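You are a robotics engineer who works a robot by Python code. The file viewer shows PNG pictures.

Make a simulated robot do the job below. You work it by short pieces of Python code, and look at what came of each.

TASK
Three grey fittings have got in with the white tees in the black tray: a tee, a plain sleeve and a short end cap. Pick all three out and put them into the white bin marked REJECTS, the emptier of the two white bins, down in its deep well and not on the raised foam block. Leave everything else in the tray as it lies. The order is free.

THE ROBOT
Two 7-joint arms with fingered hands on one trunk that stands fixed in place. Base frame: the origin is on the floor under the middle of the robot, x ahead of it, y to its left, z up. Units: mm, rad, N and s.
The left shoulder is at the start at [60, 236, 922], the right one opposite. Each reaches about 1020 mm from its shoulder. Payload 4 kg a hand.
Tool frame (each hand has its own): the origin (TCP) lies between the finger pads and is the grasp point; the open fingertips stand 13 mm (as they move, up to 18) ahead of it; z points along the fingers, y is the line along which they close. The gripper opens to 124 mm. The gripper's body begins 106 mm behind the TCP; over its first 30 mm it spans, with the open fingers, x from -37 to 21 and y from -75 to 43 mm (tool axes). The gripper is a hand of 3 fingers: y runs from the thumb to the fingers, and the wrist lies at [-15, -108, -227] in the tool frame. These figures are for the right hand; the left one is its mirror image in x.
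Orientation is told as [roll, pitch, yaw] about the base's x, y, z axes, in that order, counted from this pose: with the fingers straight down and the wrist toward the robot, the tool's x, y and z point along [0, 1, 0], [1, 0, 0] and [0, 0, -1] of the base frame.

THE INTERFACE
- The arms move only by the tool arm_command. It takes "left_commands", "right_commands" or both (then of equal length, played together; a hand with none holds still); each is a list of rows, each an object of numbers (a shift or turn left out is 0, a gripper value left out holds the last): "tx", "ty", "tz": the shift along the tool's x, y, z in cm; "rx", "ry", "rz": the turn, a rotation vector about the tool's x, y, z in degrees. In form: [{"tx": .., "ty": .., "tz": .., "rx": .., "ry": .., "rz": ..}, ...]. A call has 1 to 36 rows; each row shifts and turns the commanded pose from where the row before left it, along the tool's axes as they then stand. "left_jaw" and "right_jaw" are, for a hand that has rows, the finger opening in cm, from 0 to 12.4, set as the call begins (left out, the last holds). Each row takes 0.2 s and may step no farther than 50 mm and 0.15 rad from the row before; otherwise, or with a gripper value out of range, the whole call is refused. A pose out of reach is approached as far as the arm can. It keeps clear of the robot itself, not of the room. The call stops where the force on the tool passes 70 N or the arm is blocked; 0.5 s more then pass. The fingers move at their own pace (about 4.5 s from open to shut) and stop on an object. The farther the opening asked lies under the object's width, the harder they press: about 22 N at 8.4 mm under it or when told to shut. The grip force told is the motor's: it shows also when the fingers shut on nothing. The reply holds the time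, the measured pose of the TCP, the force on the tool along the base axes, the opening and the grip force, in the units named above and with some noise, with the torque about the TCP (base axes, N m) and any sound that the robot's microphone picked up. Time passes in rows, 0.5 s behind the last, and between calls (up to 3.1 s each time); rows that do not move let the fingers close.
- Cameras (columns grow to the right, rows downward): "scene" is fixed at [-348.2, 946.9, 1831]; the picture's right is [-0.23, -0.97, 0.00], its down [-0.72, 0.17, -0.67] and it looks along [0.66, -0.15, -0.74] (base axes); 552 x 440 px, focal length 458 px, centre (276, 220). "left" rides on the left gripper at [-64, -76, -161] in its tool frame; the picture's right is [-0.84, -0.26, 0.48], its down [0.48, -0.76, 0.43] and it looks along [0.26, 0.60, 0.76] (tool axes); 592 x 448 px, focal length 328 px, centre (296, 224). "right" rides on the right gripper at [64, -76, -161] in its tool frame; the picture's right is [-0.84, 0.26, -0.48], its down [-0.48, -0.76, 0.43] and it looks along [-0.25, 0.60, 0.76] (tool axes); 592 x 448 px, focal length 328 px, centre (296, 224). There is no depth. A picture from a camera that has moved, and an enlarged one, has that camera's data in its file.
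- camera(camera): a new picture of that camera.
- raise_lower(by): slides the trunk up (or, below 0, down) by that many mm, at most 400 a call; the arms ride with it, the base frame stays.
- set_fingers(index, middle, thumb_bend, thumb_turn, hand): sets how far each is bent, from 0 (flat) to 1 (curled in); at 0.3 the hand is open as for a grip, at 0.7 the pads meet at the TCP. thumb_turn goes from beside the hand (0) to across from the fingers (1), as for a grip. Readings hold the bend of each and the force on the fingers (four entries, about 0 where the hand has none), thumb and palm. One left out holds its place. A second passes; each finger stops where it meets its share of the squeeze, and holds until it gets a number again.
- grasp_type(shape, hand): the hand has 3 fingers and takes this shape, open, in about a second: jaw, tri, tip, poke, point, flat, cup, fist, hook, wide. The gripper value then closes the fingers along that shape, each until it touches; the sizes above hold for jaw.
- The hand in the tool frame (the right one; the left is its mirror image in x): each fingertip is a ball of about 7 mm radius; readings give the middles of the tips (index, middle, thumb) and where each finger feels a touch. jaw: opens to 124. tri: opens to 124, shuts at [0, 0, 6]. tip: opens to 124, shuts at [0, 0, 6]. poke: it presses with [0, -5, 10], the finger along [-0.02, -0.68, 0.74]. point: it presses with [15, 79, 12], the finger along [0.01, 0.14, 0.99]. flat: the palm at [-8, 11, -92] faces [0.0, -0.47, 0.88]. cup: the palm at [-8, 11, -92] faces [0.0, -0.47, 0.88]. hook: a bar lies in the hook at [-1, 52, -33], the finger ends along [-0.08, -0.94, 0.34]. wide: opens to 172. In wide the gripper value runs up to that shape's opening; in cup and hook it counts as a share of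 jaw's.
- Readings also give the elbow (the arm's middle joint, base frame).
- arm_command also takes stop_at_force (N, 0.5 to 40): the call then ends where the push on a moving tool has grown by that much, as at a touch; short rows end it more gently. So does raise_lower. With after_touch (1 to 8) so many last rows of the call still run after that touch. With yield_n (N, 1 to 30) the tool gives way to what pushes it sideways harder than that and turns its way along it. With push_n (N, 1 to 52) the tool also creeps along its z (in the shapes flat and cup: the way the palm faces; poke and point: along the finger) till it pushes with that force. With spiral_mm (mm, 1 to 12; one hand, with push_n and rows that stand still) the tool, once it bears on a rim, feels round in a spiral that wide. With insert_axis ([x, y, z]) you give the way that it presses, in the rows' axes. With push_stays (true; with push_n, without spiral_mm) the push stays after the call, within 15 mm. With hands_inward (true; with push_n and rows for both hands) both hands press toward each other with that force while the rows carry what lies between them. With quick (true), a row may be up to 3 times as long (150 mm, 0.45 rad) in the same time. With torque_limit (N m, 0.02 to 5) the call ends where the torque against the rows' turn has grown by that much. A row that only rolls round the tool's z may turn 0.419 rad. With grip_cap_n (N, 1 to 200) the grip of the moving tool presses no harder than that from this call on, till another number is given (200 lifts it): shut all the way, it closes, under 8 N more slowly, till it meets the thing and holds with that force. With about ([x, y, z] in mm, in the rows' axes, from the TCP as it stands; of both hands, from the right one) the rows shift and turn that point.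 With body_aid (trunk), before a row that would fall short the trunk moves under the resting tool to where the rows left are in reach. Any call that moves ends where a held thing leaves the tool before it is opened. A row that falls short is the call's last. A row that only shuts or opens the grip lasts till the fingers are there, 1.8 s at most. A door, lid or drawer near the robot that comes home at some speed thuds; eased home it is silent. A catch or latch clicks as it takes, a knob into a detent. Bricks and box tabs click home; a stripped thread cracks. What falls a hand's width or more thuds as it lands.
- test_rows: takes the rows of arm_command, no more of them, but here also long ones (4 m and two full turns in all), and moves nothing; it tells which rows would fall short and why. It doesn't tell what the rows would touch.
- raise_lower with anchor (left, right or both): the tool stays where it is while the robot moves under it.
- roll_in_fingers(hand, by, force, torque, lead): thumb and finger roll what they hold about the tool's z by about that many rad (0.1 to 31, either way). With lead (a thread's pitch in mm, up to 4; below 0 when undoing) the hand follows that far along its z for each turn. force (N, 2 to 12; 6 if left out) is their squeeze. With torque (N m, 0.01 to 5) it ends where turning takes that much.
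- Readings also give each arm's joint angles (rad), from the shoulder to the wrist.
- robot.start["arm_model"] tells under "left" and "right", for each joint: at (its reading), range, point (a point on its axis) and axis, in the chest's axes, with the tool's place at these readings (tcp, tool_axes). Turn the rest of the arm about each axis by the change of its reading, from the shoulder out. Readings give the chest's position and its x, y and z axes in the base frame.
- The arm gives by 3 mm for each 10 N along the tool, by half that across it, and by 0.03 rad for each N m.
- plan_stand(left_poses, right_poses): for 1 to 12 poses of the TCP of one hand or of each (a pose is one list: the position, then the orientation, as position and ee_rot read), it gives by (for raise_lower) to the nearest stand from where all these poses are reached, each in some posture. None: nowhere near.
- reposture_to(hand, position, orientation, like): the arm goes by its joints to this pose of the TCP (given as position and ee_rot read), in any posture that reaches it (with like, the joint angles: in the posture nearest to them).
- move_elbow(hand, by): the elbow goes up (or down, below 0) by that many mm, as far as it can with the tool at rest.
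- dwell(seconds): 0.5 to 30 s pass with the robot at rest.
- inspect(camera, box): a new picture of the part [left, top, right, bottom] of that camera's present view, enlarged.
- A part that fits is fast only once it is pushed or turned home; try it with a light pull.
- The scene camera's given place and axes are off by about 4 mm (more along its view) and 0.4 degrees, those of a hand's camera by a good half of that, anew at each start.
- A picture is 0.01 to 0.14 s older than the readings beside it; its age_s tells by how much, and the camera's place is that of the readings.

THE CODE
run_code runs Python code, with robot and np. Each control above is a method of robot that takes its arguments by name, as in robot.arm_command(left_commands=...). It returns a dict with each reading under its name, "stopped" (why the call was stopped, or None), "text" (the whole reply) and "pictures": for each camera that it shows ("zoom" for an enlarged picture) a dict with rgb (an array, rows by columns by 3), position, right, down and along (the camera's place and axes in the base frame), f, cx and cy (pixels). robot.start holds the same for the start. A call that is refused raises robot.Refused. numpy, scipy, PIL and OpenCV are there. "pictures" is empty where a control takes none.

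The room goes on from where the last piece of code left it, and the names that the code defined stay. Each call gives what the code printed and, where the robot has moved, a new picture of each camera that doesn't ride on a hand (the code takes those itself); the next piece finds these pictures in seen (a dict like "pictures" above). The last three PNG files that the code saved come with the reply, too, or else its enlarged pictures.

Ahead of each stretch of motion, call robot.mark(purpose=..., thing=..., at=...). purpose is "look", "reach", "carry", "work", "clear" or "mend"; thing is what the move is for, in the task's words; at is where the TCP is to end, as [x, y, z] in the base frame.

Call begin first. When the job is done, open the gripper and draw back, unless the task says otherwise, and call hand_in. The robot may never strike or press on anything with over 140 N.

Request:
begin()

```text
The code runs in /workdir/runs/start0.
t: 0.0
left_position: [165.5, 550.3, 1200.5]
left_ee_rot: [-0.002, 0.0, -0.001]
left_force: [-0.6, 0.2, 0.0]
left_moment: [-0.01, 0.0, -0.02]
left_gripper_width: 123.5
left_grasp_force: 0.1
left_shape: jaw
left_bend: [0.3, 0.3, 0.3, 0.98]
left_finger forces: [0.1, 0.1, 0.0, 0.0, 0.0, 0.0]
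left_fingertips: [[-7.6, 69.4, 5.3], [8.8, 69.9, 5.4], [0.7, -69.0, 2.6]]
left_joint angles: [0.389, -0.642, -0.312, 1.557, 0.002, 1.501, -0.829]
left_elbow: [-136.3, 289.0, 1264.8]
right_position: [697.1, 61.8, 1163.8]
right_ee_rot: [-0.001, 0.001, -0.001]
right_force: [-0.7, 0.1, -0.5]
right_moment: [0.01, -0.02, 0.01]
right_gripper_width: 123.6
right_grasp_force: 0.0
right_shape: jaw
right_bend: [0.3, 0.3, 0.3, 0.98]
right_finger forces: [0.0, 0.0, 0.1, 0.0, 0.0, 0.0]
right_fingertips: [[7.5, 68.9, 4.9], [-8.9, 68.9, 5.5], [0.3, -68.5, 2.5]]
right_joint angles: [-0.834, 0.866, -0.555, 0.557, -0.171, 1.361, 0.428]
right_elbow: [292.7, -101.0, 1218.1]
trunk travel left (down, up): [-285.0, 305.0]
chest position: [1.2, 0.9, 921.7]
chest axes: [[1.0, 0.0, -0.0008], [0.0, 1.0, -0.0012], [0.0008, 0.0012, 1.0]]
at 0 s; pictures: scene
```

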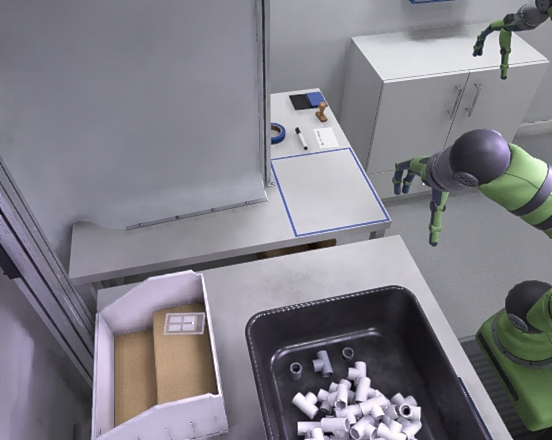

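```python
from PIL import Image
import json
print(robot.start.keys())
print(json.dumps(robot.start['arm_model'],default=str))
def save(p,name,scale=1):
    im=Image.fromarray(np.asarray(p['rgb']).astype(np.uint8))
    if scale!=1: im=im.resize((int(im.width*scale),int(im.height*scale)),Image.LANCZOS)
    im.save(name)
P={}
for c in ['scene','left','right']:
    r=robot.camera(camera=c)
    p=r['pictures'][c]; P[c]=p
    print(c,{k:v for k,v in p.items() if k!='rgb'})
    save(p,c+'.png',2)
```

```text
dict_keys(['stopped', 'text', 't', 'left_position', 'left_ee_rot', 'left_force', 'left_moment', 'left_gripper_width', 'left_grasp_force', 'left_shape', 'left_bend', 'left_finger forces', 'left_fingertips', 'left_joint angles', 'left_elbow', 'right_position', 'right_ee_rot', 'right_force', 'right_moment', 'right_gripper_width', 'right_grasp_force', 'right_shape', 'right_bend', 'right_finger forces', 'right_fingertips', 'right_joint angles', 'right_elbow', 'trunk travel left (down, up)', 'chest position', 'chest axes', 'pictures', 'arm_model'])
{"left": {"at": [0.38991, -0.64141, -0.31241, 1.55596, 0.0014, 1.50116, -0.82903], "range": [[-2.25147, 2.25147], [-1.46608, 2.05949], [-2.56563, 2.56563], [0.03491, 2.56563], [-2.86234, 2.86234], [-2.00713, 2.00713], [-3.00197, 3.00197]], "point": [[59.4, 175.7, -161.1], [59.3, 234.5, 0.6], [-6.8, 241.7, 99.6], [-137.9, 287.2, 344.0], [-91.1, 376.5, 418.2], [55.3, 562.2, 507.0], [97.5, 562.2, 451.2]], "axis": [[-0.0007, 0.3418, 0.9398], [-0.3799, 0.8692, -0.3164], [0.5541, -0.0601, -0.8303], [-0.5892, 0.6763, -0.4422], [-0.5798, -0.735, -0.3516], [-0.5884, 0.6762, -0.4433], [-0.6025, -0.001, 0.7981]], "slides": [false, false, false, false, false, false, false], "tcp": [163.1, 547.3, 280.4], "tool_axes": [[0.0, 1.0, 0.0013], [1.0, 0.0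, 0.0008], [0.0008, 0.0013, -1.0]]}, "right": {"at": [-0.83462, 0.86586, -0.55449, 0.55641, -0.17069, 1.36136, 0.42813], "range": [[-2.25147, 2.25147], [-1.46608, 2.05949], [-2.56563, 2.56563], [0.03491, 2.56563], [-2.86234, 2.86234], [-2.00713, 2.00713], [-3.00197, 3.00197]], "point": [[59.4, -177.5, -161.5], [59.3, -236.7, 0.1], [120.2, -200.1, 95.8], [292.2, -103.9, 296.2], [376.8, -58.4, 376.6], [587.8, 44.0, 470.2], [630.0, 44.1, 414.4]], "axis": [[0.0007, 0.344, -0.939], [-0.7412, 0.6305, 0.2304], [0.5108, 0.307, 0.803], [-0.4009, 0.9114, -0.0935], [0.8355, 0.4055, 0.3709], [-0.3312, 0.9101, -0.2491], [0.6027, 0.0009, -0.798]], "slides": [false, false, false, false, false, false, false], "tcp": [695.6, 59.4, 243.7], "tool_axes": [[0.0001, 1.0, 0.0012], [1.0, -0.0001, 0.0011], [0.0011, 0.0012, -1.0]]}}
scene {'position': array([-348.2,  946.9, 1831. ]), 'right': array([-0.2266, -0.974 ,  0.    ]), 'down': array([-0.7198,  0.1675, -0.6737]), 'along': array([ 0.6562, -0.1527, -0.739 ]), 'f': 458.5, 'cx': 276.0, 'cy': 220.0, 'age_s': 0.079}
left {'position': array([  89.9,  485.9, 1362.2]), 'right': array([-0.2577, -0.8371, -0.4826]), 'down': array([-0.7599,  0.484 , -0.4339]), 'along': array([ 0.5968,  0.2549, -0.7609]), 'f': 328.4, 'cx': 296.0, 'cy': 224.0, 'age_s': 0.048}
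right {'position': array([ 621.5,  125.6, 1324.6]), 'right': array([ 0.2571, -0.8369,  0.4834]), 'down': array([-0.7601, -0.4839, -0.4336]), 'along': array([ 0.5967, -0.256 , -0.7605]), 'f': 328.4, 'cx': 296.0, 'cy': 224.0, 'age_s': 0.037}
at 0 s; pictures: scene.png, left.png, right.png
```

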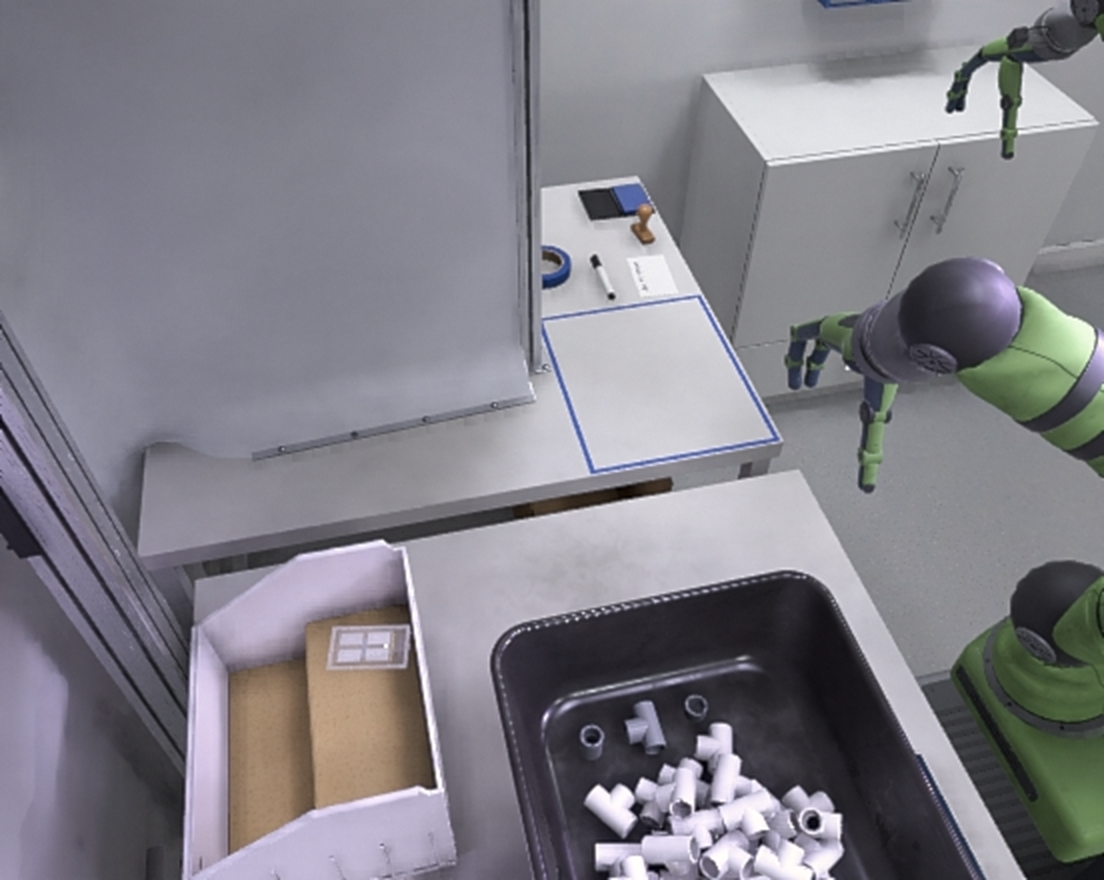

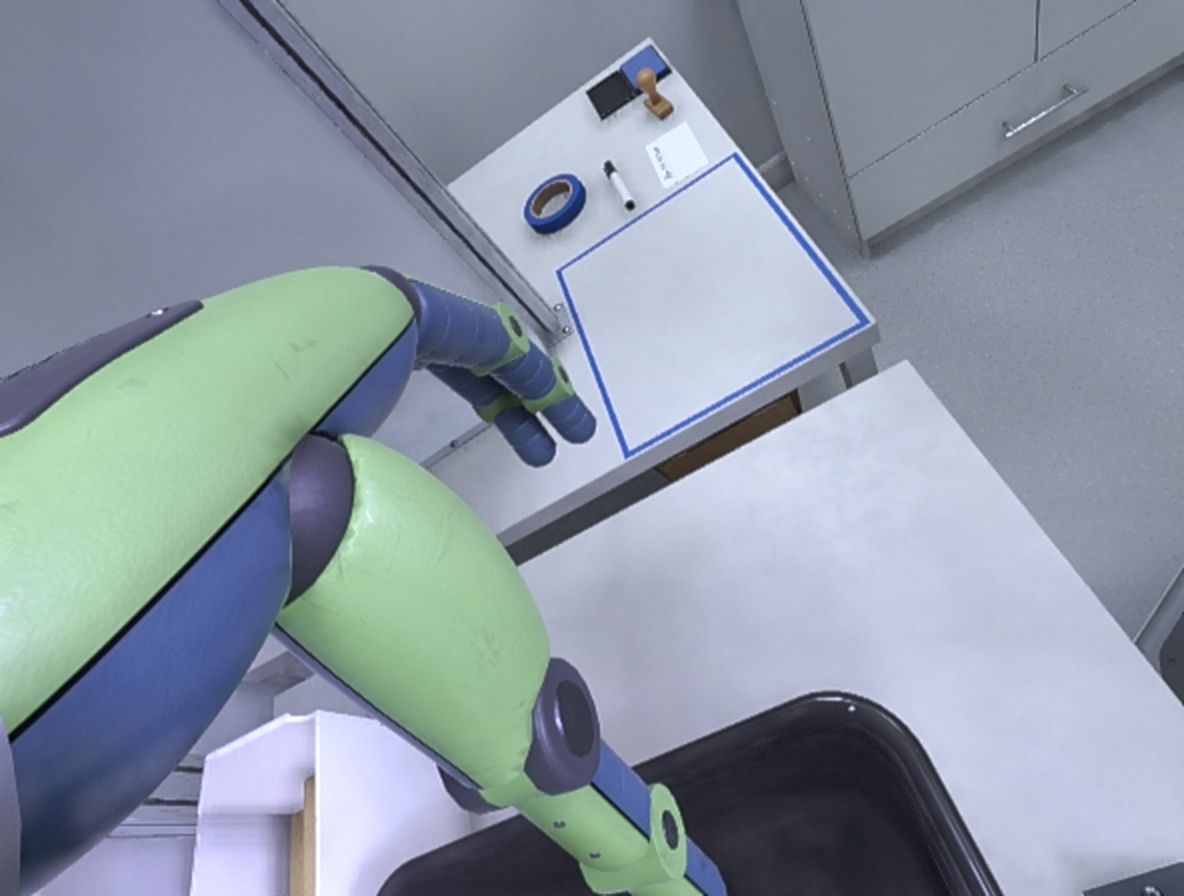

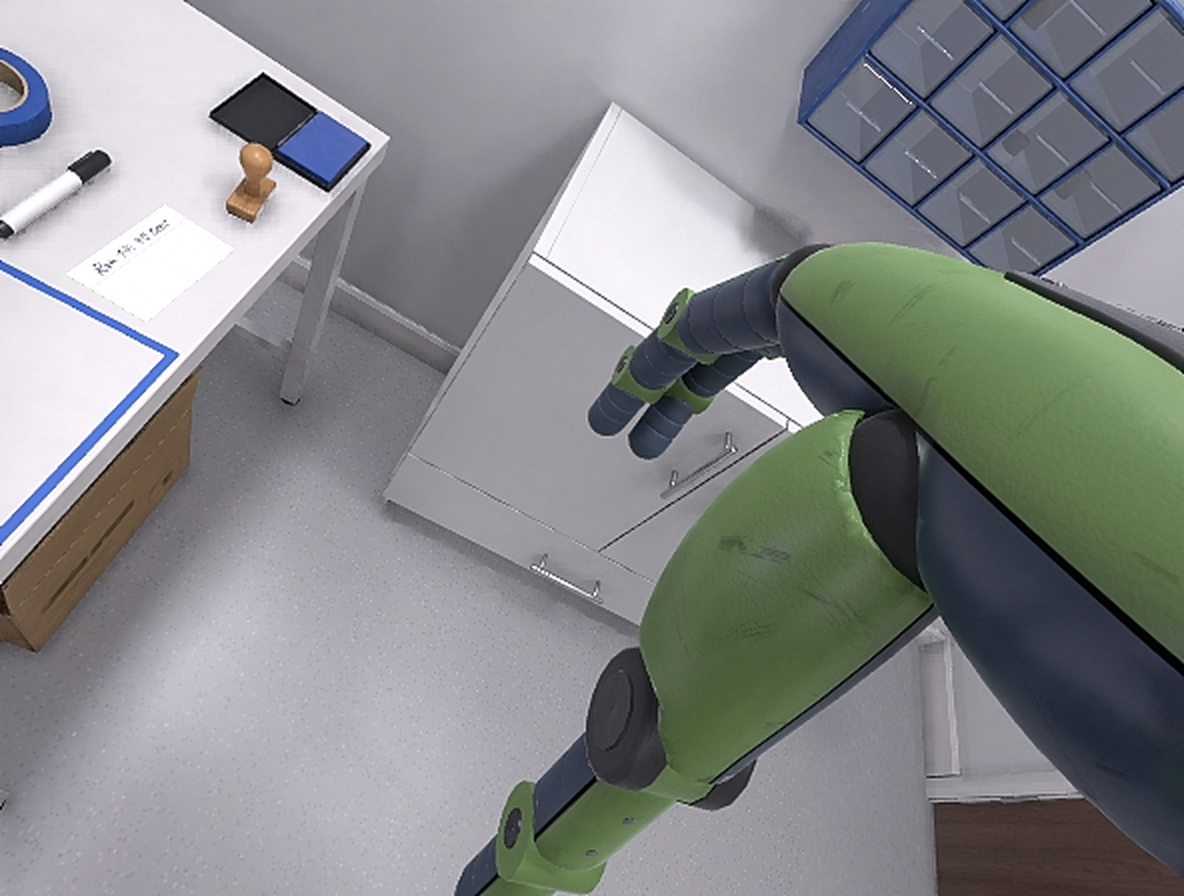

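```python
Z={}
for n,b in [('fit',[275,330,375,410]),('bin',[80,260,260,440]),('tray',[235,275,500,440])]:
    r=robot.inspect(camera='scene',box=b)
    p=r['pictures']['zoom']; Z[n]=p
    print(n,p['rgb'].shape,{k:v for k,v in p.items() if k!='rgb'})
    save(p,n+'.png',1.5)
```

```text
fit (440, 552, 3) {'position': array([-348.2,  946.9, 1831. ]), 'right': array([-0.2266, -0.974 ,  0.    ]), 'down': array([-0.7198,  0.1675, -0.6737]), 'along': array([ 0.6562, -0.1527, -0.739 ]), 'f': 2521.5, 'cx': 6.5, 'cy': -605.0, 'age_s': 0.079}
bin (440, 552, 3) {'position': array([-348.2,  946.9, 1831. ]), 'right': array([-0.2266, -0.974 ,  0.    ]), 'down': array([-0.7198,  0.1675, -0.6737]), 'along': array([ 0.6562, -0.1527, -0.739 ]), 'f': 1120.7, 'cx': 535.1, 'cy': -97.8, 'age_s': 0.079}
tray (440, 552, 3) {'position': array([-348.2,  946.9, 1831. ]), 'right': array([-0.2266, -0.974 ,  0.    ]), 'down': array([-0.7198,  0.1675, -0.6737]), 'along': array([ 0.6562, -0.1527, -0.739 ]), 'f': 955.0, 'cx': 85.4, 'cy': -18.3, 'age_s': 0.079}
at 0 s; pictures: fit.png, bin.png, tray.png
```

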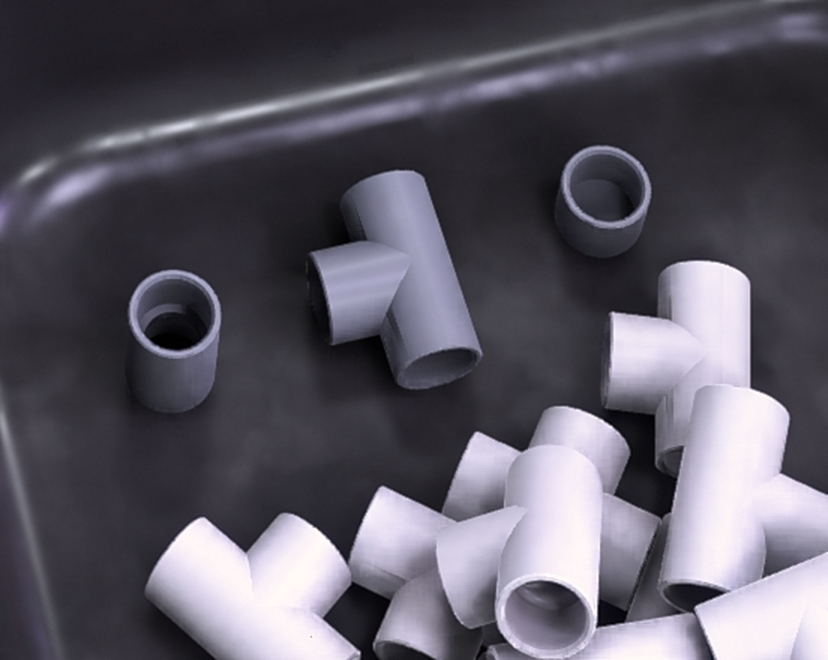

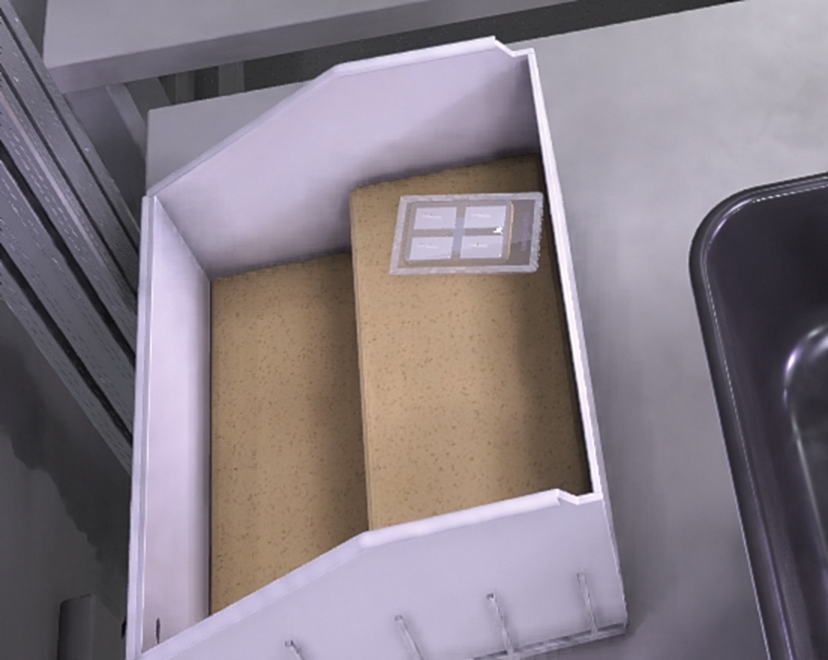

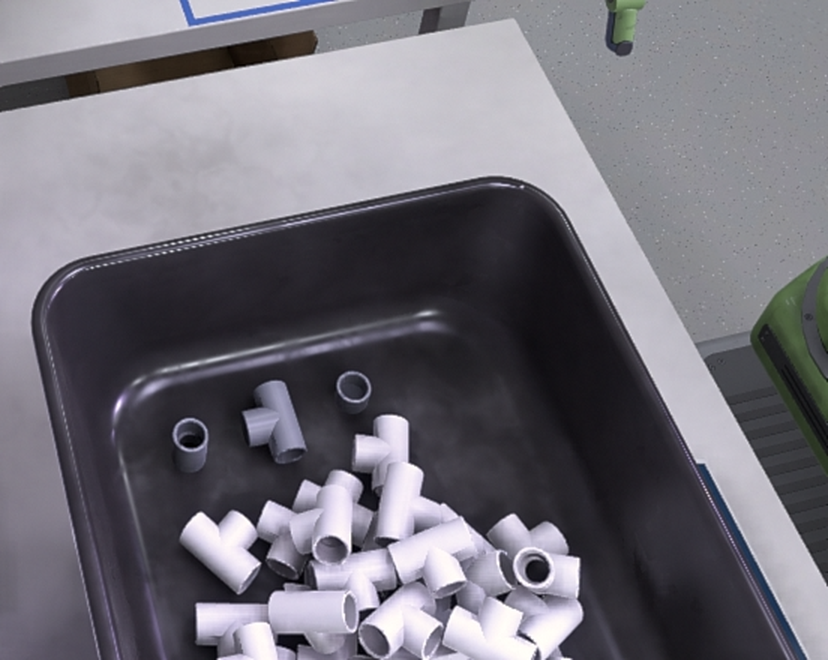

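```python
for n,b in [('lbin',[80,330,240,448]),('ltray',[300,320,520,448]),('ltab',[290,110,470,250])]:
    r=robot.inspect(camera='left',box=b)
    p=r['pictures']['zoom']; Z[n]=p
    print(n,p['rgb'].shape,{k:v for k,v in p.items() if k!='rgb'})
    save(p,n+'.png',1.5)
```

```text
lbin (448, 592, 3) {'position': array([  89.9,  485.9, 1362.2]), 'right': array([-0.2577, -0.8371, -0.4826]), 'down': array([-0.7599,  0.484 , -0.4339]), 'along': array([ 0.5968,  0.2549, -0.7609]), 'f': 1215.0, 'cx': 799.2, 'cy': -380.8, 'age_s': 0.048}
ltray (448, 592, 3) {'position': array([  89.9,  485.9, 1362.2]), 'right': array([-0.2577, -0.8371, -0.4826]), 'down': array([-0.7599,  0.484 , -0.4339]), 'along': array([ 0.5968,  0.2549, -0.7609]), 'f': 883.6, 'cx': -10.8, 'cy': -154.8, 'age_s': 0.048}
ltab (448, 592, 3) {'position': array([  89.9,  485.9, 1362.2]), 'right': array([-0.2577, -0.8371, -0.4826]), 'down': array([-0.7599,  0.484 , -0.4339]), 'along': array([ 0.5968,  0.2549, -0.7609]), 'f': 1050.8, 'cx': 27.2, 'cy': 364.8, 'age_s': 0.048}
at 0 s; pictures: lbin.png, ltray.png, ltab.png
```

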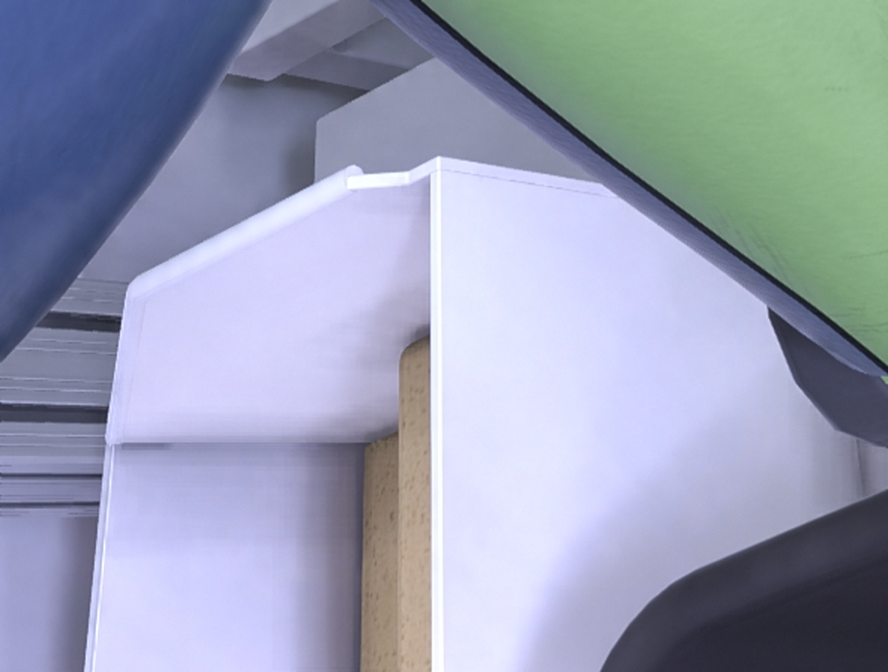

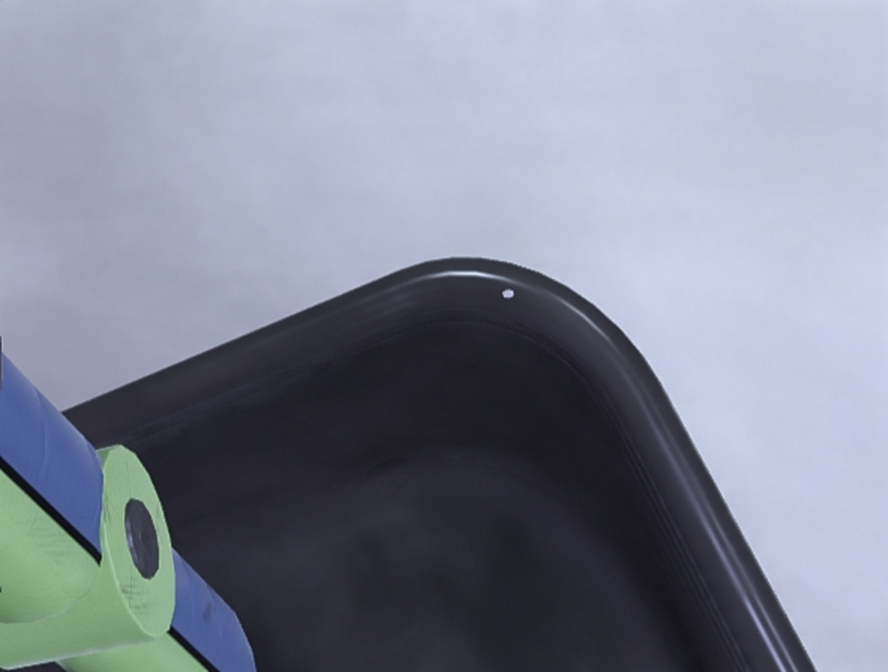

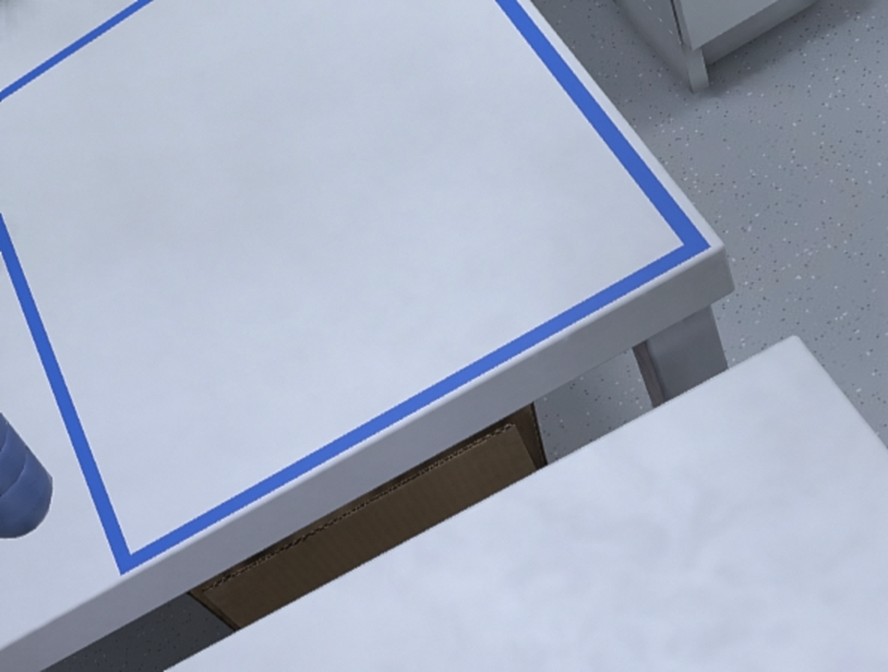

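```python
np.set_printoptions(precision=1,suppress=True)
def ray(p,u,v,s=1):
    u=u/s; v=v/s
    d=np.array(p['along'])+np.array(p['right'])*(u-p['cx'])/p['f']+np.array(p['down'])*(v-p['cy'])/p['f']
    return np.array(p['position'],float), d/np.linalg.norm(d)
def tri(*rays):
    A=np.zeros((3,3));b=np.zeros(3)
    for o,d in rays:
        M=np.eye(3)-np.outer(d,d);A+=M;b+=M@o
    x=np.linalg.solve(A,b)
    return x,[round(float(np.linalg.norm(np.cross(x-o,d))),1) for o,d in rays]
def onz(r,z):
    o,d=r; return o+d*(z-o[2])/d[2]
def proj(p,X,s=1):
    v=np.array(X,float)-p['position']
    z=v@p['along']
    return np.array([p['cx']+p['f']*(v@p['right'])/z,p['cy']+p['f']*(v@p['down'])/z])*s
print('table corner',tri(ray(Z['tray'],514,18,1.5),ray(Z['ltab'],797,336,1.5)))
print('table corner2',tri(ray(Z['bin'],149,108,1.5),ray(Z['lbin'],316,121,1.5)))
print('tape1',tri(ray(P['scene'],592,472,2),ray(Z['ltab'],122,574,1.5)))
print('tape2',tri(ray(P['scene'],780,440,2),ray(Z['ltab'],711,247,1.5)))
print('bin back top far',tri(ray(Z['bin'],534,50,1.5),ray(Z['lbin'],440,157,1.5)))
print('bin notch top far',tri(ray(Z['bin'],494,39,1.5),ray(Z['lbin'],355,168,1.5)))
print('bin side top far',tri(ray(Z['bin'],335,67,1.5),ray(Z['lbin'],130,287,1.5)))
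print('bin front top far',tri(ray(Z['bin'],148,197,1.5),ray(Z['lbin'],109,442,1.5)))
print('bin well corner far',tri(ray(Z['bin'],211,279,1.5),ray(Z['lbin'],365,445,1.5)))
print('foam corner far',tri(ray(Z['bin'],351,189,1.5),ray(Z['lbin'],402,352,1.5)))
```

```text
table corner (array([501.1, 336.4, 698.7]), [2.6, 2.6])
table corner2 (array([ 498.3, 1282. ,  709.9]), [0.2, 0.2])
tape1 (array([563.5, 668.1, 708.1]), [2.5, 2.5])
tape2 (array([569.6, 340.6, 696.1]), [2.7, 2.7])
bin back top far (array([334. , 972.3, 914.3]), [0.4, 0.4])
bin notch top far (array([338.2, 996.4, 927.9]), [0.0, 0.0])
bin side top far (array([ 335.5, 1098.9,  932.8]), [0.0, 0.0])
bin front top far (array([ 332.3, 1243.9,  833.7]), [0.9, 0.9])
bin well corner far (array([ 328.5, 1231. ,  720. ]), [0.4, 0.4])
foam corner far (array([ 325.6, 1114.3,  803.9]), [0.3, 0.3])
at 0 s; pictures: none, as the robot has not moved
```

```python
B=Z['bin']
print('back top near',onz(ray(B,599,497,1.5),914))
print('notch near',onz(ray(B,558,493,1.5),929))
print('side top near',onz(ray(B,362,537,1.5),931))
print('bottom near back',onz(ray(B,627,630,1.5),705))
print('foam edge near',onz(ray(B,370,528,1.5),804))
print('well edge near',onz(ray(B,211,610,1.5),720))
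print('front top near',onz(ray(B,135,655,1.5),834))
F=Z['fit']
for z in [705,710,730,760]:
    print(z,'sleeve top',onz(ray(F,175,313,1.5),z),'cap top',onz(ray(F,605,187,1.5),z),'tee',onz(ray(F,410,275,1.5),z))
T=Z['tray']
for z in [830,860,890]:
    print(z,[onz(ray(T,u,v,1.5),z) for u,v in [(90,258),(480,178),(33,330),(95,655),(570,215),(800,650)]])
    print('   ',[onz(ray(Z['ltray'],u,v,1.5),z) for u,v in [(65,410),(400,270),(670,400),(810,670)]],onz(ray(Z['lbin'],880,492,1.5),z))
```

```text
back top near [ 27.1 974.  914. ]
notch near [ 28.1 994.7 929. ]
side top near [  27.5 1098.6  931. ]
bottom near back [ 24.1 975.3 705. ]
foam edge near [  84.8 1115.   804. ]
well edge near [  90.9 1229.9  720. ]
front top near [  30.7 1242.2  834. ]
705 sleeve top [139.2 780.7 705. ] cap top [148.8 636.4 705. ] tee [134.6 705.7 705. ]
710 sleeve top [137.1 781.4 710. ] cap top [146.6 637.8 710. ] tee [132.5 706.8 710. ]
730 sleeve top [128.4 784.3 730. ] cap top [137.8 643.3 730. ] tee [123.9 711.1 730. ]
760 sleeve top [115.4 788.8 760. ] cap top [124.5 651.6 760. ] tee [111.  717.5 760. ]
830 [array([246.5, 839.8, 830. ]), array([247.5, 506.1, 830. ]), array([194.3, 895.9, 830. ]), array([-47.4, 899.3, 830. ]), array([196.8, 448.4, 830. ]), array([-149.9,  445. ,  830. ])]
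    [array([203.1, 718.9, 830. ]), array([202.6, 572.6, 830. ]), array([134. , 508.8, 830. ]), array([ 58.1, 510.4, 830. ])] [203.6 877.3 830. ]
860 [array([228.7, 843. , 860. ]), array([229.7, 519.3, 860. ]), array([178.1, 897.4, 860. ]), array([-56.4, 900.7, 860. ]), array([180.5, 463.3, 860. ]), array([-155.8,  460. ,  860. ])]
    [array([196.7, 705.8, 860. ]), array([196.2, 567.7, 860. ]), array([131.5, 507.5, 860. ]), array([ 59.9, 509. , 860. ])] [197.2 855.2 860. ]
890 [array([210.8, 846.2, 890. ]), array([211.8, 532.6, 890. ]), array([161.8, 898.9, 890. ]), array([-65.4, 902.2, 890. ]), array([164.2, 478.3, 890. ]), array([-161.8,  475. ,  890. ])]
    [array([190.3, 692.6, 890. ]), array([189.9, 562.8, 890. ]), array([129. , 506.2, 890. ]), array([ 61.7, 507.7, 890. ])] [190.8 833.2 890. ]
at 0 s; pictures: none, as the robot has not moved
```

```python
for n,b in [('lh',[380,115,552,255]),('rh',[452,0,552,90]),('blue',[420,340,540,440])]:
    r=robot.inspect(camera='scene',box=b)
    p=r['pictures']['zoom']; Z[n]=p
    save(p,n+'.png',1.5)
```

```text
at 0 s; pictures: lh.png, rh.png, blue.png
```

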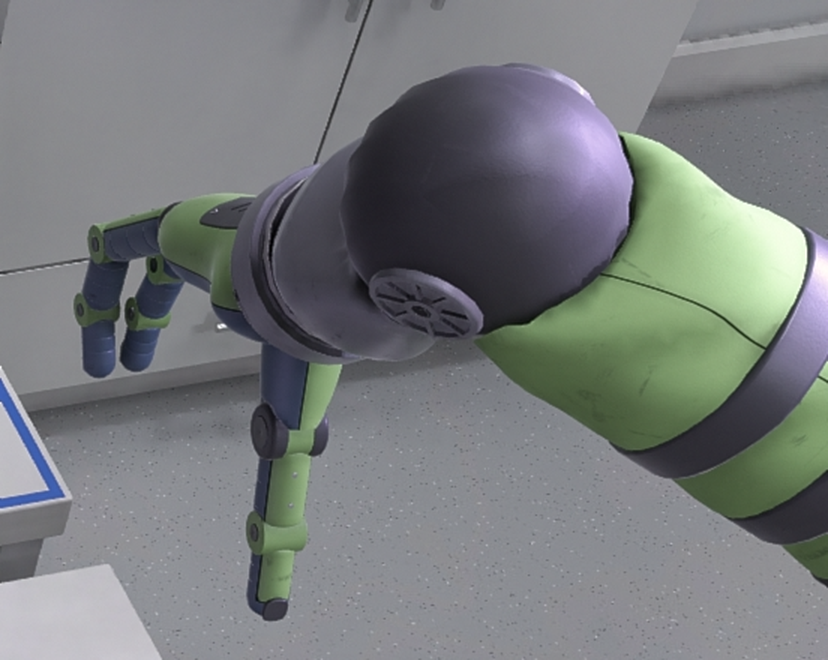

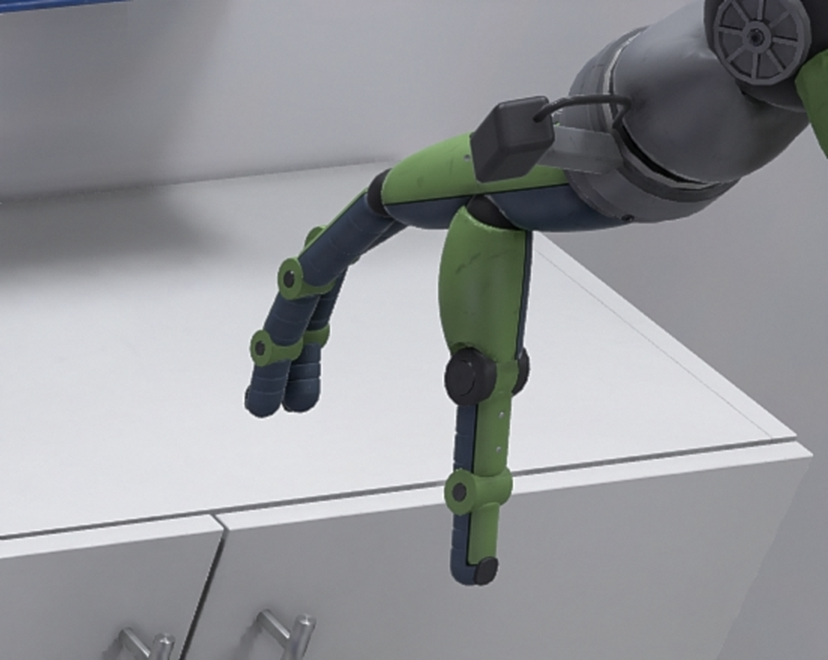

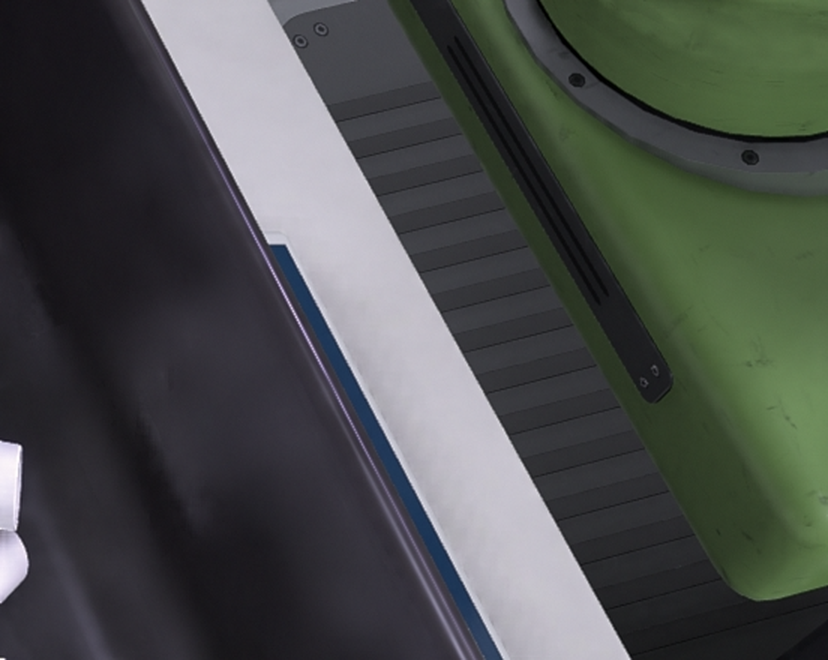

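```python
from scipy.spatial.transform import Rotation as Rot, Slerp
R0=np.array([[0,1,0],[1,0,0],[0,0,-1]],float).T
def Rrpy(rpy): return Rot.from_euler('xyz',rpy).as_matrix()@R0
def rpyR(R): return Rot.from_matrix(R@R0.T).as_euler('xyz')
def Ryt(yaw,tilt=0,side=0):
    # yaw about base z; tilt>0 swings the fingers toward tool +y ; side>0 swings the fingers toward tool +x
    return Rrpy([0,0,np.radians(yaw)])@Rot.from_euler('x',-tilt,degrees=True).as_matrix()@Rot.from_euler('y',side,degrees=True).as_matrix()
AM=robot.start['arm_model']['left']
def fk(q,chest,caxes=np.eye(3)):
    pts=[np.array(p,float) for p in AM['point']]; ax=[np.array(a,float)/np.linalg.norm(a) for a in AM['axis']]
    tcp=np.array(AM['tcp'],float); TR=np.array(AM['tool_axes'],float).T
    for i in range(7):
        Ri=Rot.from_rotvec(ax[i]*(q[i]-AM['at'][i])).as_matrix(); o=pts[i].copy()
        for j in range(i+1,7):
            pts[j]=o+Ri@(pts[j]-o); ax[j]=Ri@ax[j]
        tcp=o+Ri@(tcp-o); TR=Ri@TR
    C=np.array(caxes,float).T; c=np.array(chest,float)
    return [c+C@p for p in pts],[C@a for a in ax],c+C@tcp,C@TR
def row(p0,Ra,p1,Rb):
    t=Ra.T@(np.array(p1,float)-p0)/10; rv=np.degrees(Rot.from_matrix(Ra.T@Rb).as_rotvec())
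    return dict(tx=float(t[0]),ty=float(t[1]),tz=float(t[2]),rx=float(rv[0]),ry=float(rv[1]),rz=float(rv[2]))
cur=[np.array(robot.start['left_position'],float),Rrpy([0,0,0])]
for y,z,t in [(1170,750,0),(1170,750,15),(1170,750,20),(1170,790,15),(1170,790,20),(1170,790,25),(1155,790,10),(1155,790,13),(1155,790,16),(1155,790,20),(1170,830,30)]:
    R=Ryt(86,t); p=np.array([130,y,z])
    r=robot.plan_stand(left_poses=[list(map(float,p))+list(map(float,rpyR(R)))])
    print(y,z,t,'wrist',p+R@[15,-108,-227],r['text'])
r=robot.inspect(camera='scene',box=[85,395,145,440]); save(r['pictures']['zoom'],'mark.png',1.5)
```

```text
1170 750 0 wrist [ 107.5 1063.3  977. ] by: None
1170 750 15 wrist [ 103.7 1008.4  941.3] by: None
1170 750 20 wrist [102.5 992.4 926.4] by: None
1170 790 15 wrist [ 103.7 1008.4  981.3] by: None
1170 790 20 wrist [102.5 992.4 966.4] by: None
1170 790 25 wrist [101.5 977.7 950.1] by: None
1155 790 10 wrist [ 104.9 1010.6  994.8] by: None
1155 790 13 wrist [ 104.1 1000.1  986.9] by: None
1155 790 16 wrist [103.4 990.1 978.4] by: None
1155 790 20 wrist [102.5 977.4 966.4] by: None
1170 830 30 wrist [100.6 964.5 972.6] by: 0.0
at 0 s; pictures: scene, mark.png
```

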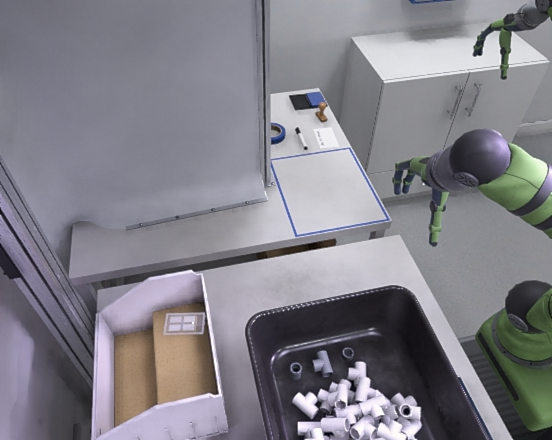

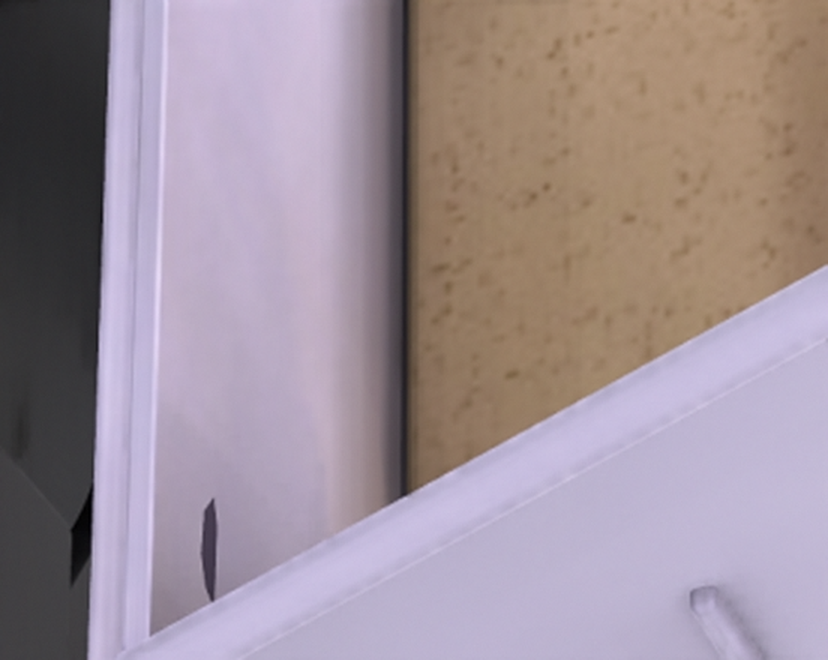

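```python
for y,z,t in [(1170,790,15),(1170,790,20),(1170,790,25),(1155,790,20),(1170,830,30),(1170,830,35)]:
    R=Ryt(86,t); p=np.array([130,y,z])
    p1=np.array([100,780,1050.]);R1=Ryt(65)
    p2=np.array([130,1050,1000.]);R2=Ryt(86,t)
    r=robot.test_rows(left_commands=[row(cur[0],cur[1],p1,R1),row(p1,R1,p2,R2),row(p2,R2,p,R)])
    w=p+R@[15,-108,-227]
    print(y,z,t,'wrist',w,round(np.linalg.norm(w-[60,236,922])),r['text'])
print(r.keys())
```

```text
1170 790 15 wrist [ 103.7 1008.4  981.3] 776 left hand would fall short: row 3 (row 3: the arm is stretched; short by 8.0 mm and 0.0 rad; the last pose is in reach with the trunk moved by 50.0 mm; with body_aid the robot looks for a place from which the rows are in reach)
left fingertips at the last pose, as now bent (base frame): [[141.0, 1236.0, 804.0], [124.0, 1237.0, 804.0], [124.0, 1103.0, 771.0]]
1170 790 20 wrist [102.5 992.4 966.4] 759 every row is in reach
left fingertips at the last pose, as now bent (base frame): [[141.0, 1234.0, 810.0], [124.0, 1236.0, 810.0], [124.0, 1105.0, 765.0]]
1170 790 25 wrist [101.5 977.7 950.1] 743 every row is in reach
left fingertips at the last pose, as now bent (base frame): [[141.0, 1232.0, 815.0], [124.0, 1234.0, 815.0], [124.0, 1107.0, 760.0]]
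1155 790 20 wrist [102.5 977.4 966.4] 744 every row is in reach
left fingertips at the last pose, as now bent (base frame): [[141.0, 1219.0, 809.0], [124.0, 1221.0, 809.0], [124.0, 1090.0, 765.0]]
1170 830 30 wrist [100.6 964.5 972.6] 731 every row is in reach
left fingertips at the last pose, as now bent (base frame): [[141.0, 1230.0, 861.0], [124.0, 1231.0, 861.0], [124.0, 1110.0, 794.0]]
1170 830 35 wrist [ 99.8 952.9 954. ] 719 every row is in reach
left fingertips at the last pose, as now bent (base frame): [[141.0, 1227.0, 866.0], [124.0, 1228.0, 866.0], [125.0, 1113.0, 789.0]]
dict_keys(['stopped', 'text', 'every row is in reach', 'left fingertips at the last pose, as now bent (base frame)', 'pictures'])
at 0 s; pictures: scene
```

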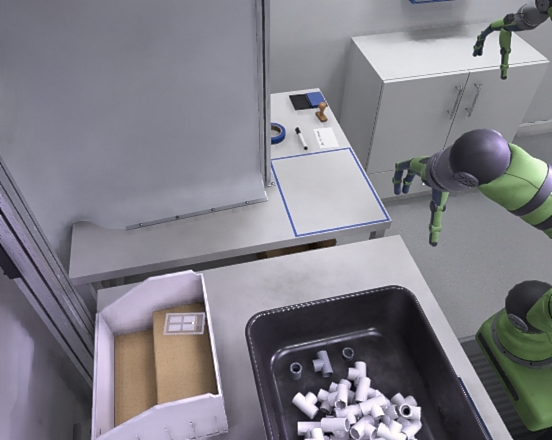

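```python
from scipy.ndimage import gaussian_filter1d
def path(wps,start=None,vmax=36,wmax=0.125,blend=20,ramp=2.5,nmin=2):
    s=start or cur
    Ps=[np.array(s[0],float)]+[np.array(w[0],float) for w in wps]; Rs=[s[1]]+[w[1] for w in wps]
    Vs=[w[2] if len(w)>2 else vmax for w in wps]
    dp=[];dq=[];dv=[]
    for i in range(len(wps)):
        ang=Rot.from_matrix(Rs[i].T@Rs[i+1]).magnitude()
        n=max(2,int(max(np.linalg.norm(Ps[i+1]-Ps[i]),ang*200)))
        t=np.arange(n)/n
        dp.append(Ps[i]+np.outer(t,Ps[i+1]-Ps[i]))
        dq.append((Rot.from_matrix(Rs[0].T)*Slerp([0,1],Rot.from_matrix([Rs[i],Rs[i+1]]))(t)).as_rotvec()); dv+= [Vs[i]]*n
    dp=np.vstack(dp+[Ps[-1]]); dq=np.vstack(dq+[Rot.from_matrix(Rs[0].T@Rs[-1]).as_rotvec()]); dv=np.array(dv,float)
    if len(wps)>1 and blend>0:
        def sm(a):
            k=min(len(a)-1,int(4*blend))
            e=np.vstack([2*a[0]-a[k:0:-1],a,2*a[-1]-a[-2:-k-2:-1]]) if k<len(a)-1 else np.vstack([2*a[0]-a[:0:-1],a,2*a[-1]-a[-2::-1]])
            o=gaussian_filter1d(e,blend,axis=0,mode='nearest')[k:k+len(a)]; o[0]=a[0];o[-1]=a[-1]; return o
        dp=sm(dp);dq=sm(dq); dv=gaussian_filter1d(dv,blend/2,mode='nearest')
    c=np.maximum(np.linalg.norm(np.diff(dp,axis=0),axis=1)/dv,np.linalg.norm(np.diff(dq,axis=0),axis=1)/wmax)
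    S=np.r_[0,np.cumsum(c+1e-9)]; L=S[-1]
    n=max(nmin,int(np.ceil(L+ramp))); tt=np.linspace(0,n,2001); rr=min(ramp,n/2)
    v=np.clip(np.minimum(tt,n-tt)/rr,0,1); u=np.r_[0,np.cumsum((v[1:]+v[:-1])/2)]; u*=L/u[-1]
    sk=np.interp(np.arange(1,n+1),tt,u)
    return [(np.array([np.interp(x,S,dp[:,j]) for j in range(3)]),Rs[0]@Rot.from_rotvec([np.interp(x,S,dq[:,j]) for j in range(3)]).as_matrix()) for x in sk]
def rows_of(poses,start=None):
    a=start or cur; out=[]
    for b in poses:
        out.append(row(a[0],a[1],b[0],b[1])); a=b
    return out
def show(r):
    print('t',r['t'],'stopped',r['stopped'])
    for k in ['left_position','left_ee_rot','left_force','left_moment','left_gripper_width','left_grasp_force','left_finger forces','left_fingertips','left_joint angles','left_elbow','chest position']:
        print(' ',k,r.get(k))
    for k in r:
        if k not in robot.start and k not in('pictures',): print(' *',k,r[k])
def go(poses,**kw):
    global last
    r=robot.arm_command(left_commands=rows_of(poses),**kw); last=r
    if r['stopped']: cur[0]=np.array(r['left_position'],float); cur[1]=Rrpy(r['left_ee_rot'])
    else: cur[0],cur[1]=poses[-1]
    show(r); print('  aim',cur[0],np.round(rpyR(cur[1]),3).tolist()); return r
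ps=path([([95,780,1010],Ryt(65))])
print(len(ps),robot.test_rows(left_commands=rows_of(ps))['text'])
robot.mark(purpose='reach',thing='grey plain sleeve',at=[95,780,1010])
r=go(ps,left_jaw=4.8)
L1=robot.camera(camera='left')['pictures']['left']; save(L1,'L1.png',2)
```

```text
12 every row is in reach
left fingertips at the last pose, as now bent (base frame): [[130.0, 838.0, 1005.0], [115.0, 845.0, 1005.0], [64.0, 716.0, 1008.0]]
t 3.7 stopped None
  left_position [94.2, 780.2, 1010.5]
  left_ee_rot [-0.002, 0.0, 1.133]
  left_force [0.5, 0.3, 0.1]
  left_moment [0.0, 0.01, 0.0]
  left_gripper_width 47.0
  left_grasp_force 0.1
  left_finger forces [0.0, 0.1, 0.1, 0.0, 0.0, 0.0]
  left_fingertips [[-8.5, 30.8, 5.8], [8.3, 30.8, 4.9], [-0.5, -30.2, 6.6]]
  left_joint angles [0.709, -0.33, -0.675, 1.759, -0.047, 0.677, -0.363]
  left_elbow [-31.5, 324.8, 1302.1]
  chest position [1.4, 1.1, 921.7]
 * left joints allow a turn about the tool's z of [2.094, -2.793]
  aim [  95.  780. 1010.] [0.0, 0.0, 1.134]
at 4 s; pictures: scene, L1.png
```

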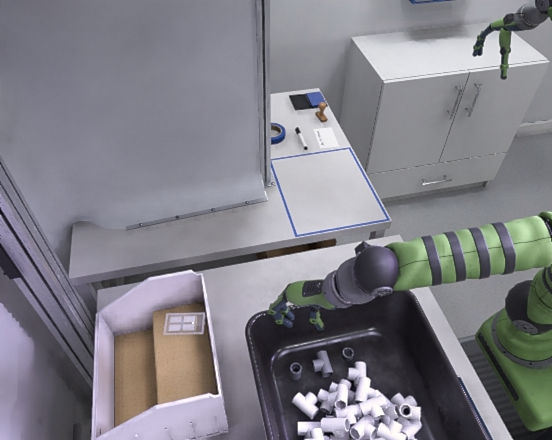

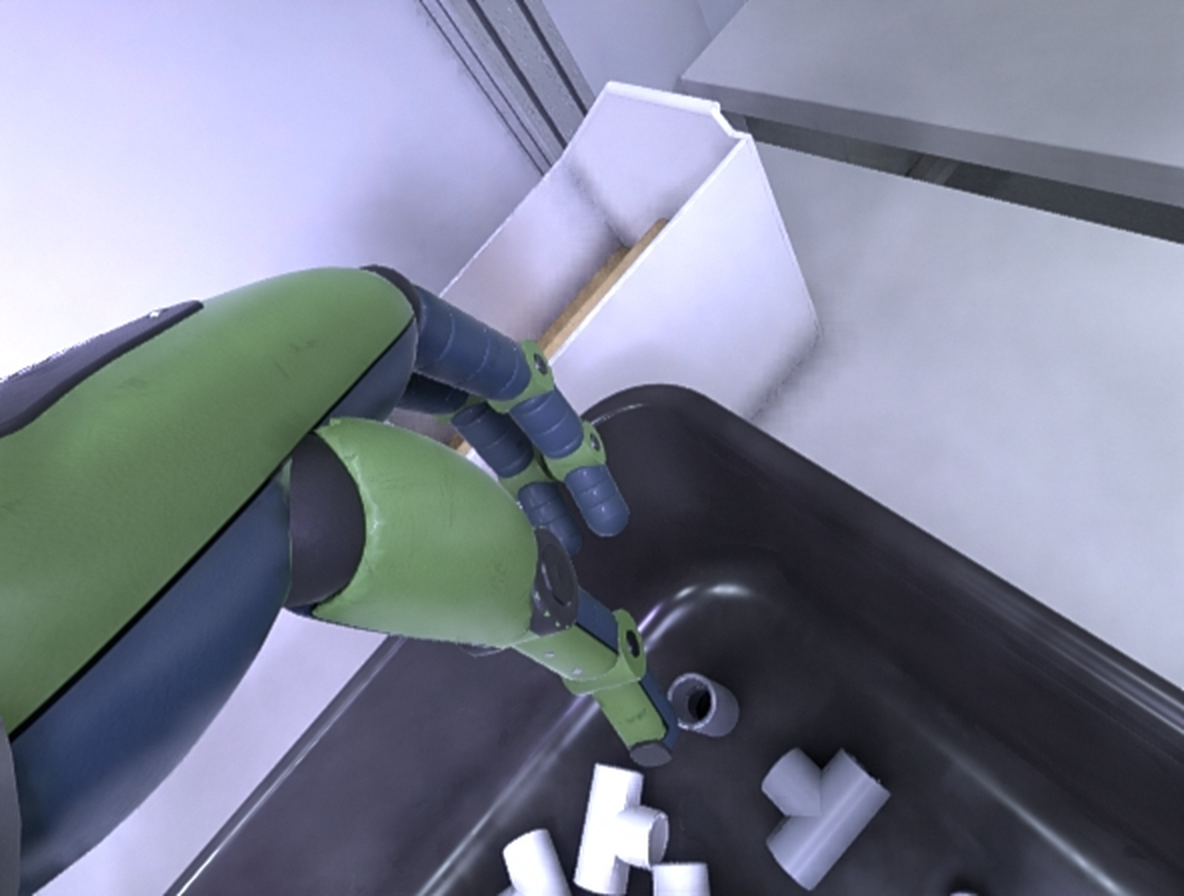

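```python
def zoom(cam,box,name,s=1.5):
    p=robot.inspect(camera=cam,box=box)['pictures']['zoom']; Z[name]=p; save(p,name+'.png',s); return p
zoom('left',[280,310,462,448],'l1fit')
zoom('left',[210,30,430,220],'l1bin')
zoom('scene',[255,275,375,390],'s1')
```

```text
at 4 s; pictures: l1fit.png, l1bin.png, s1.png
```

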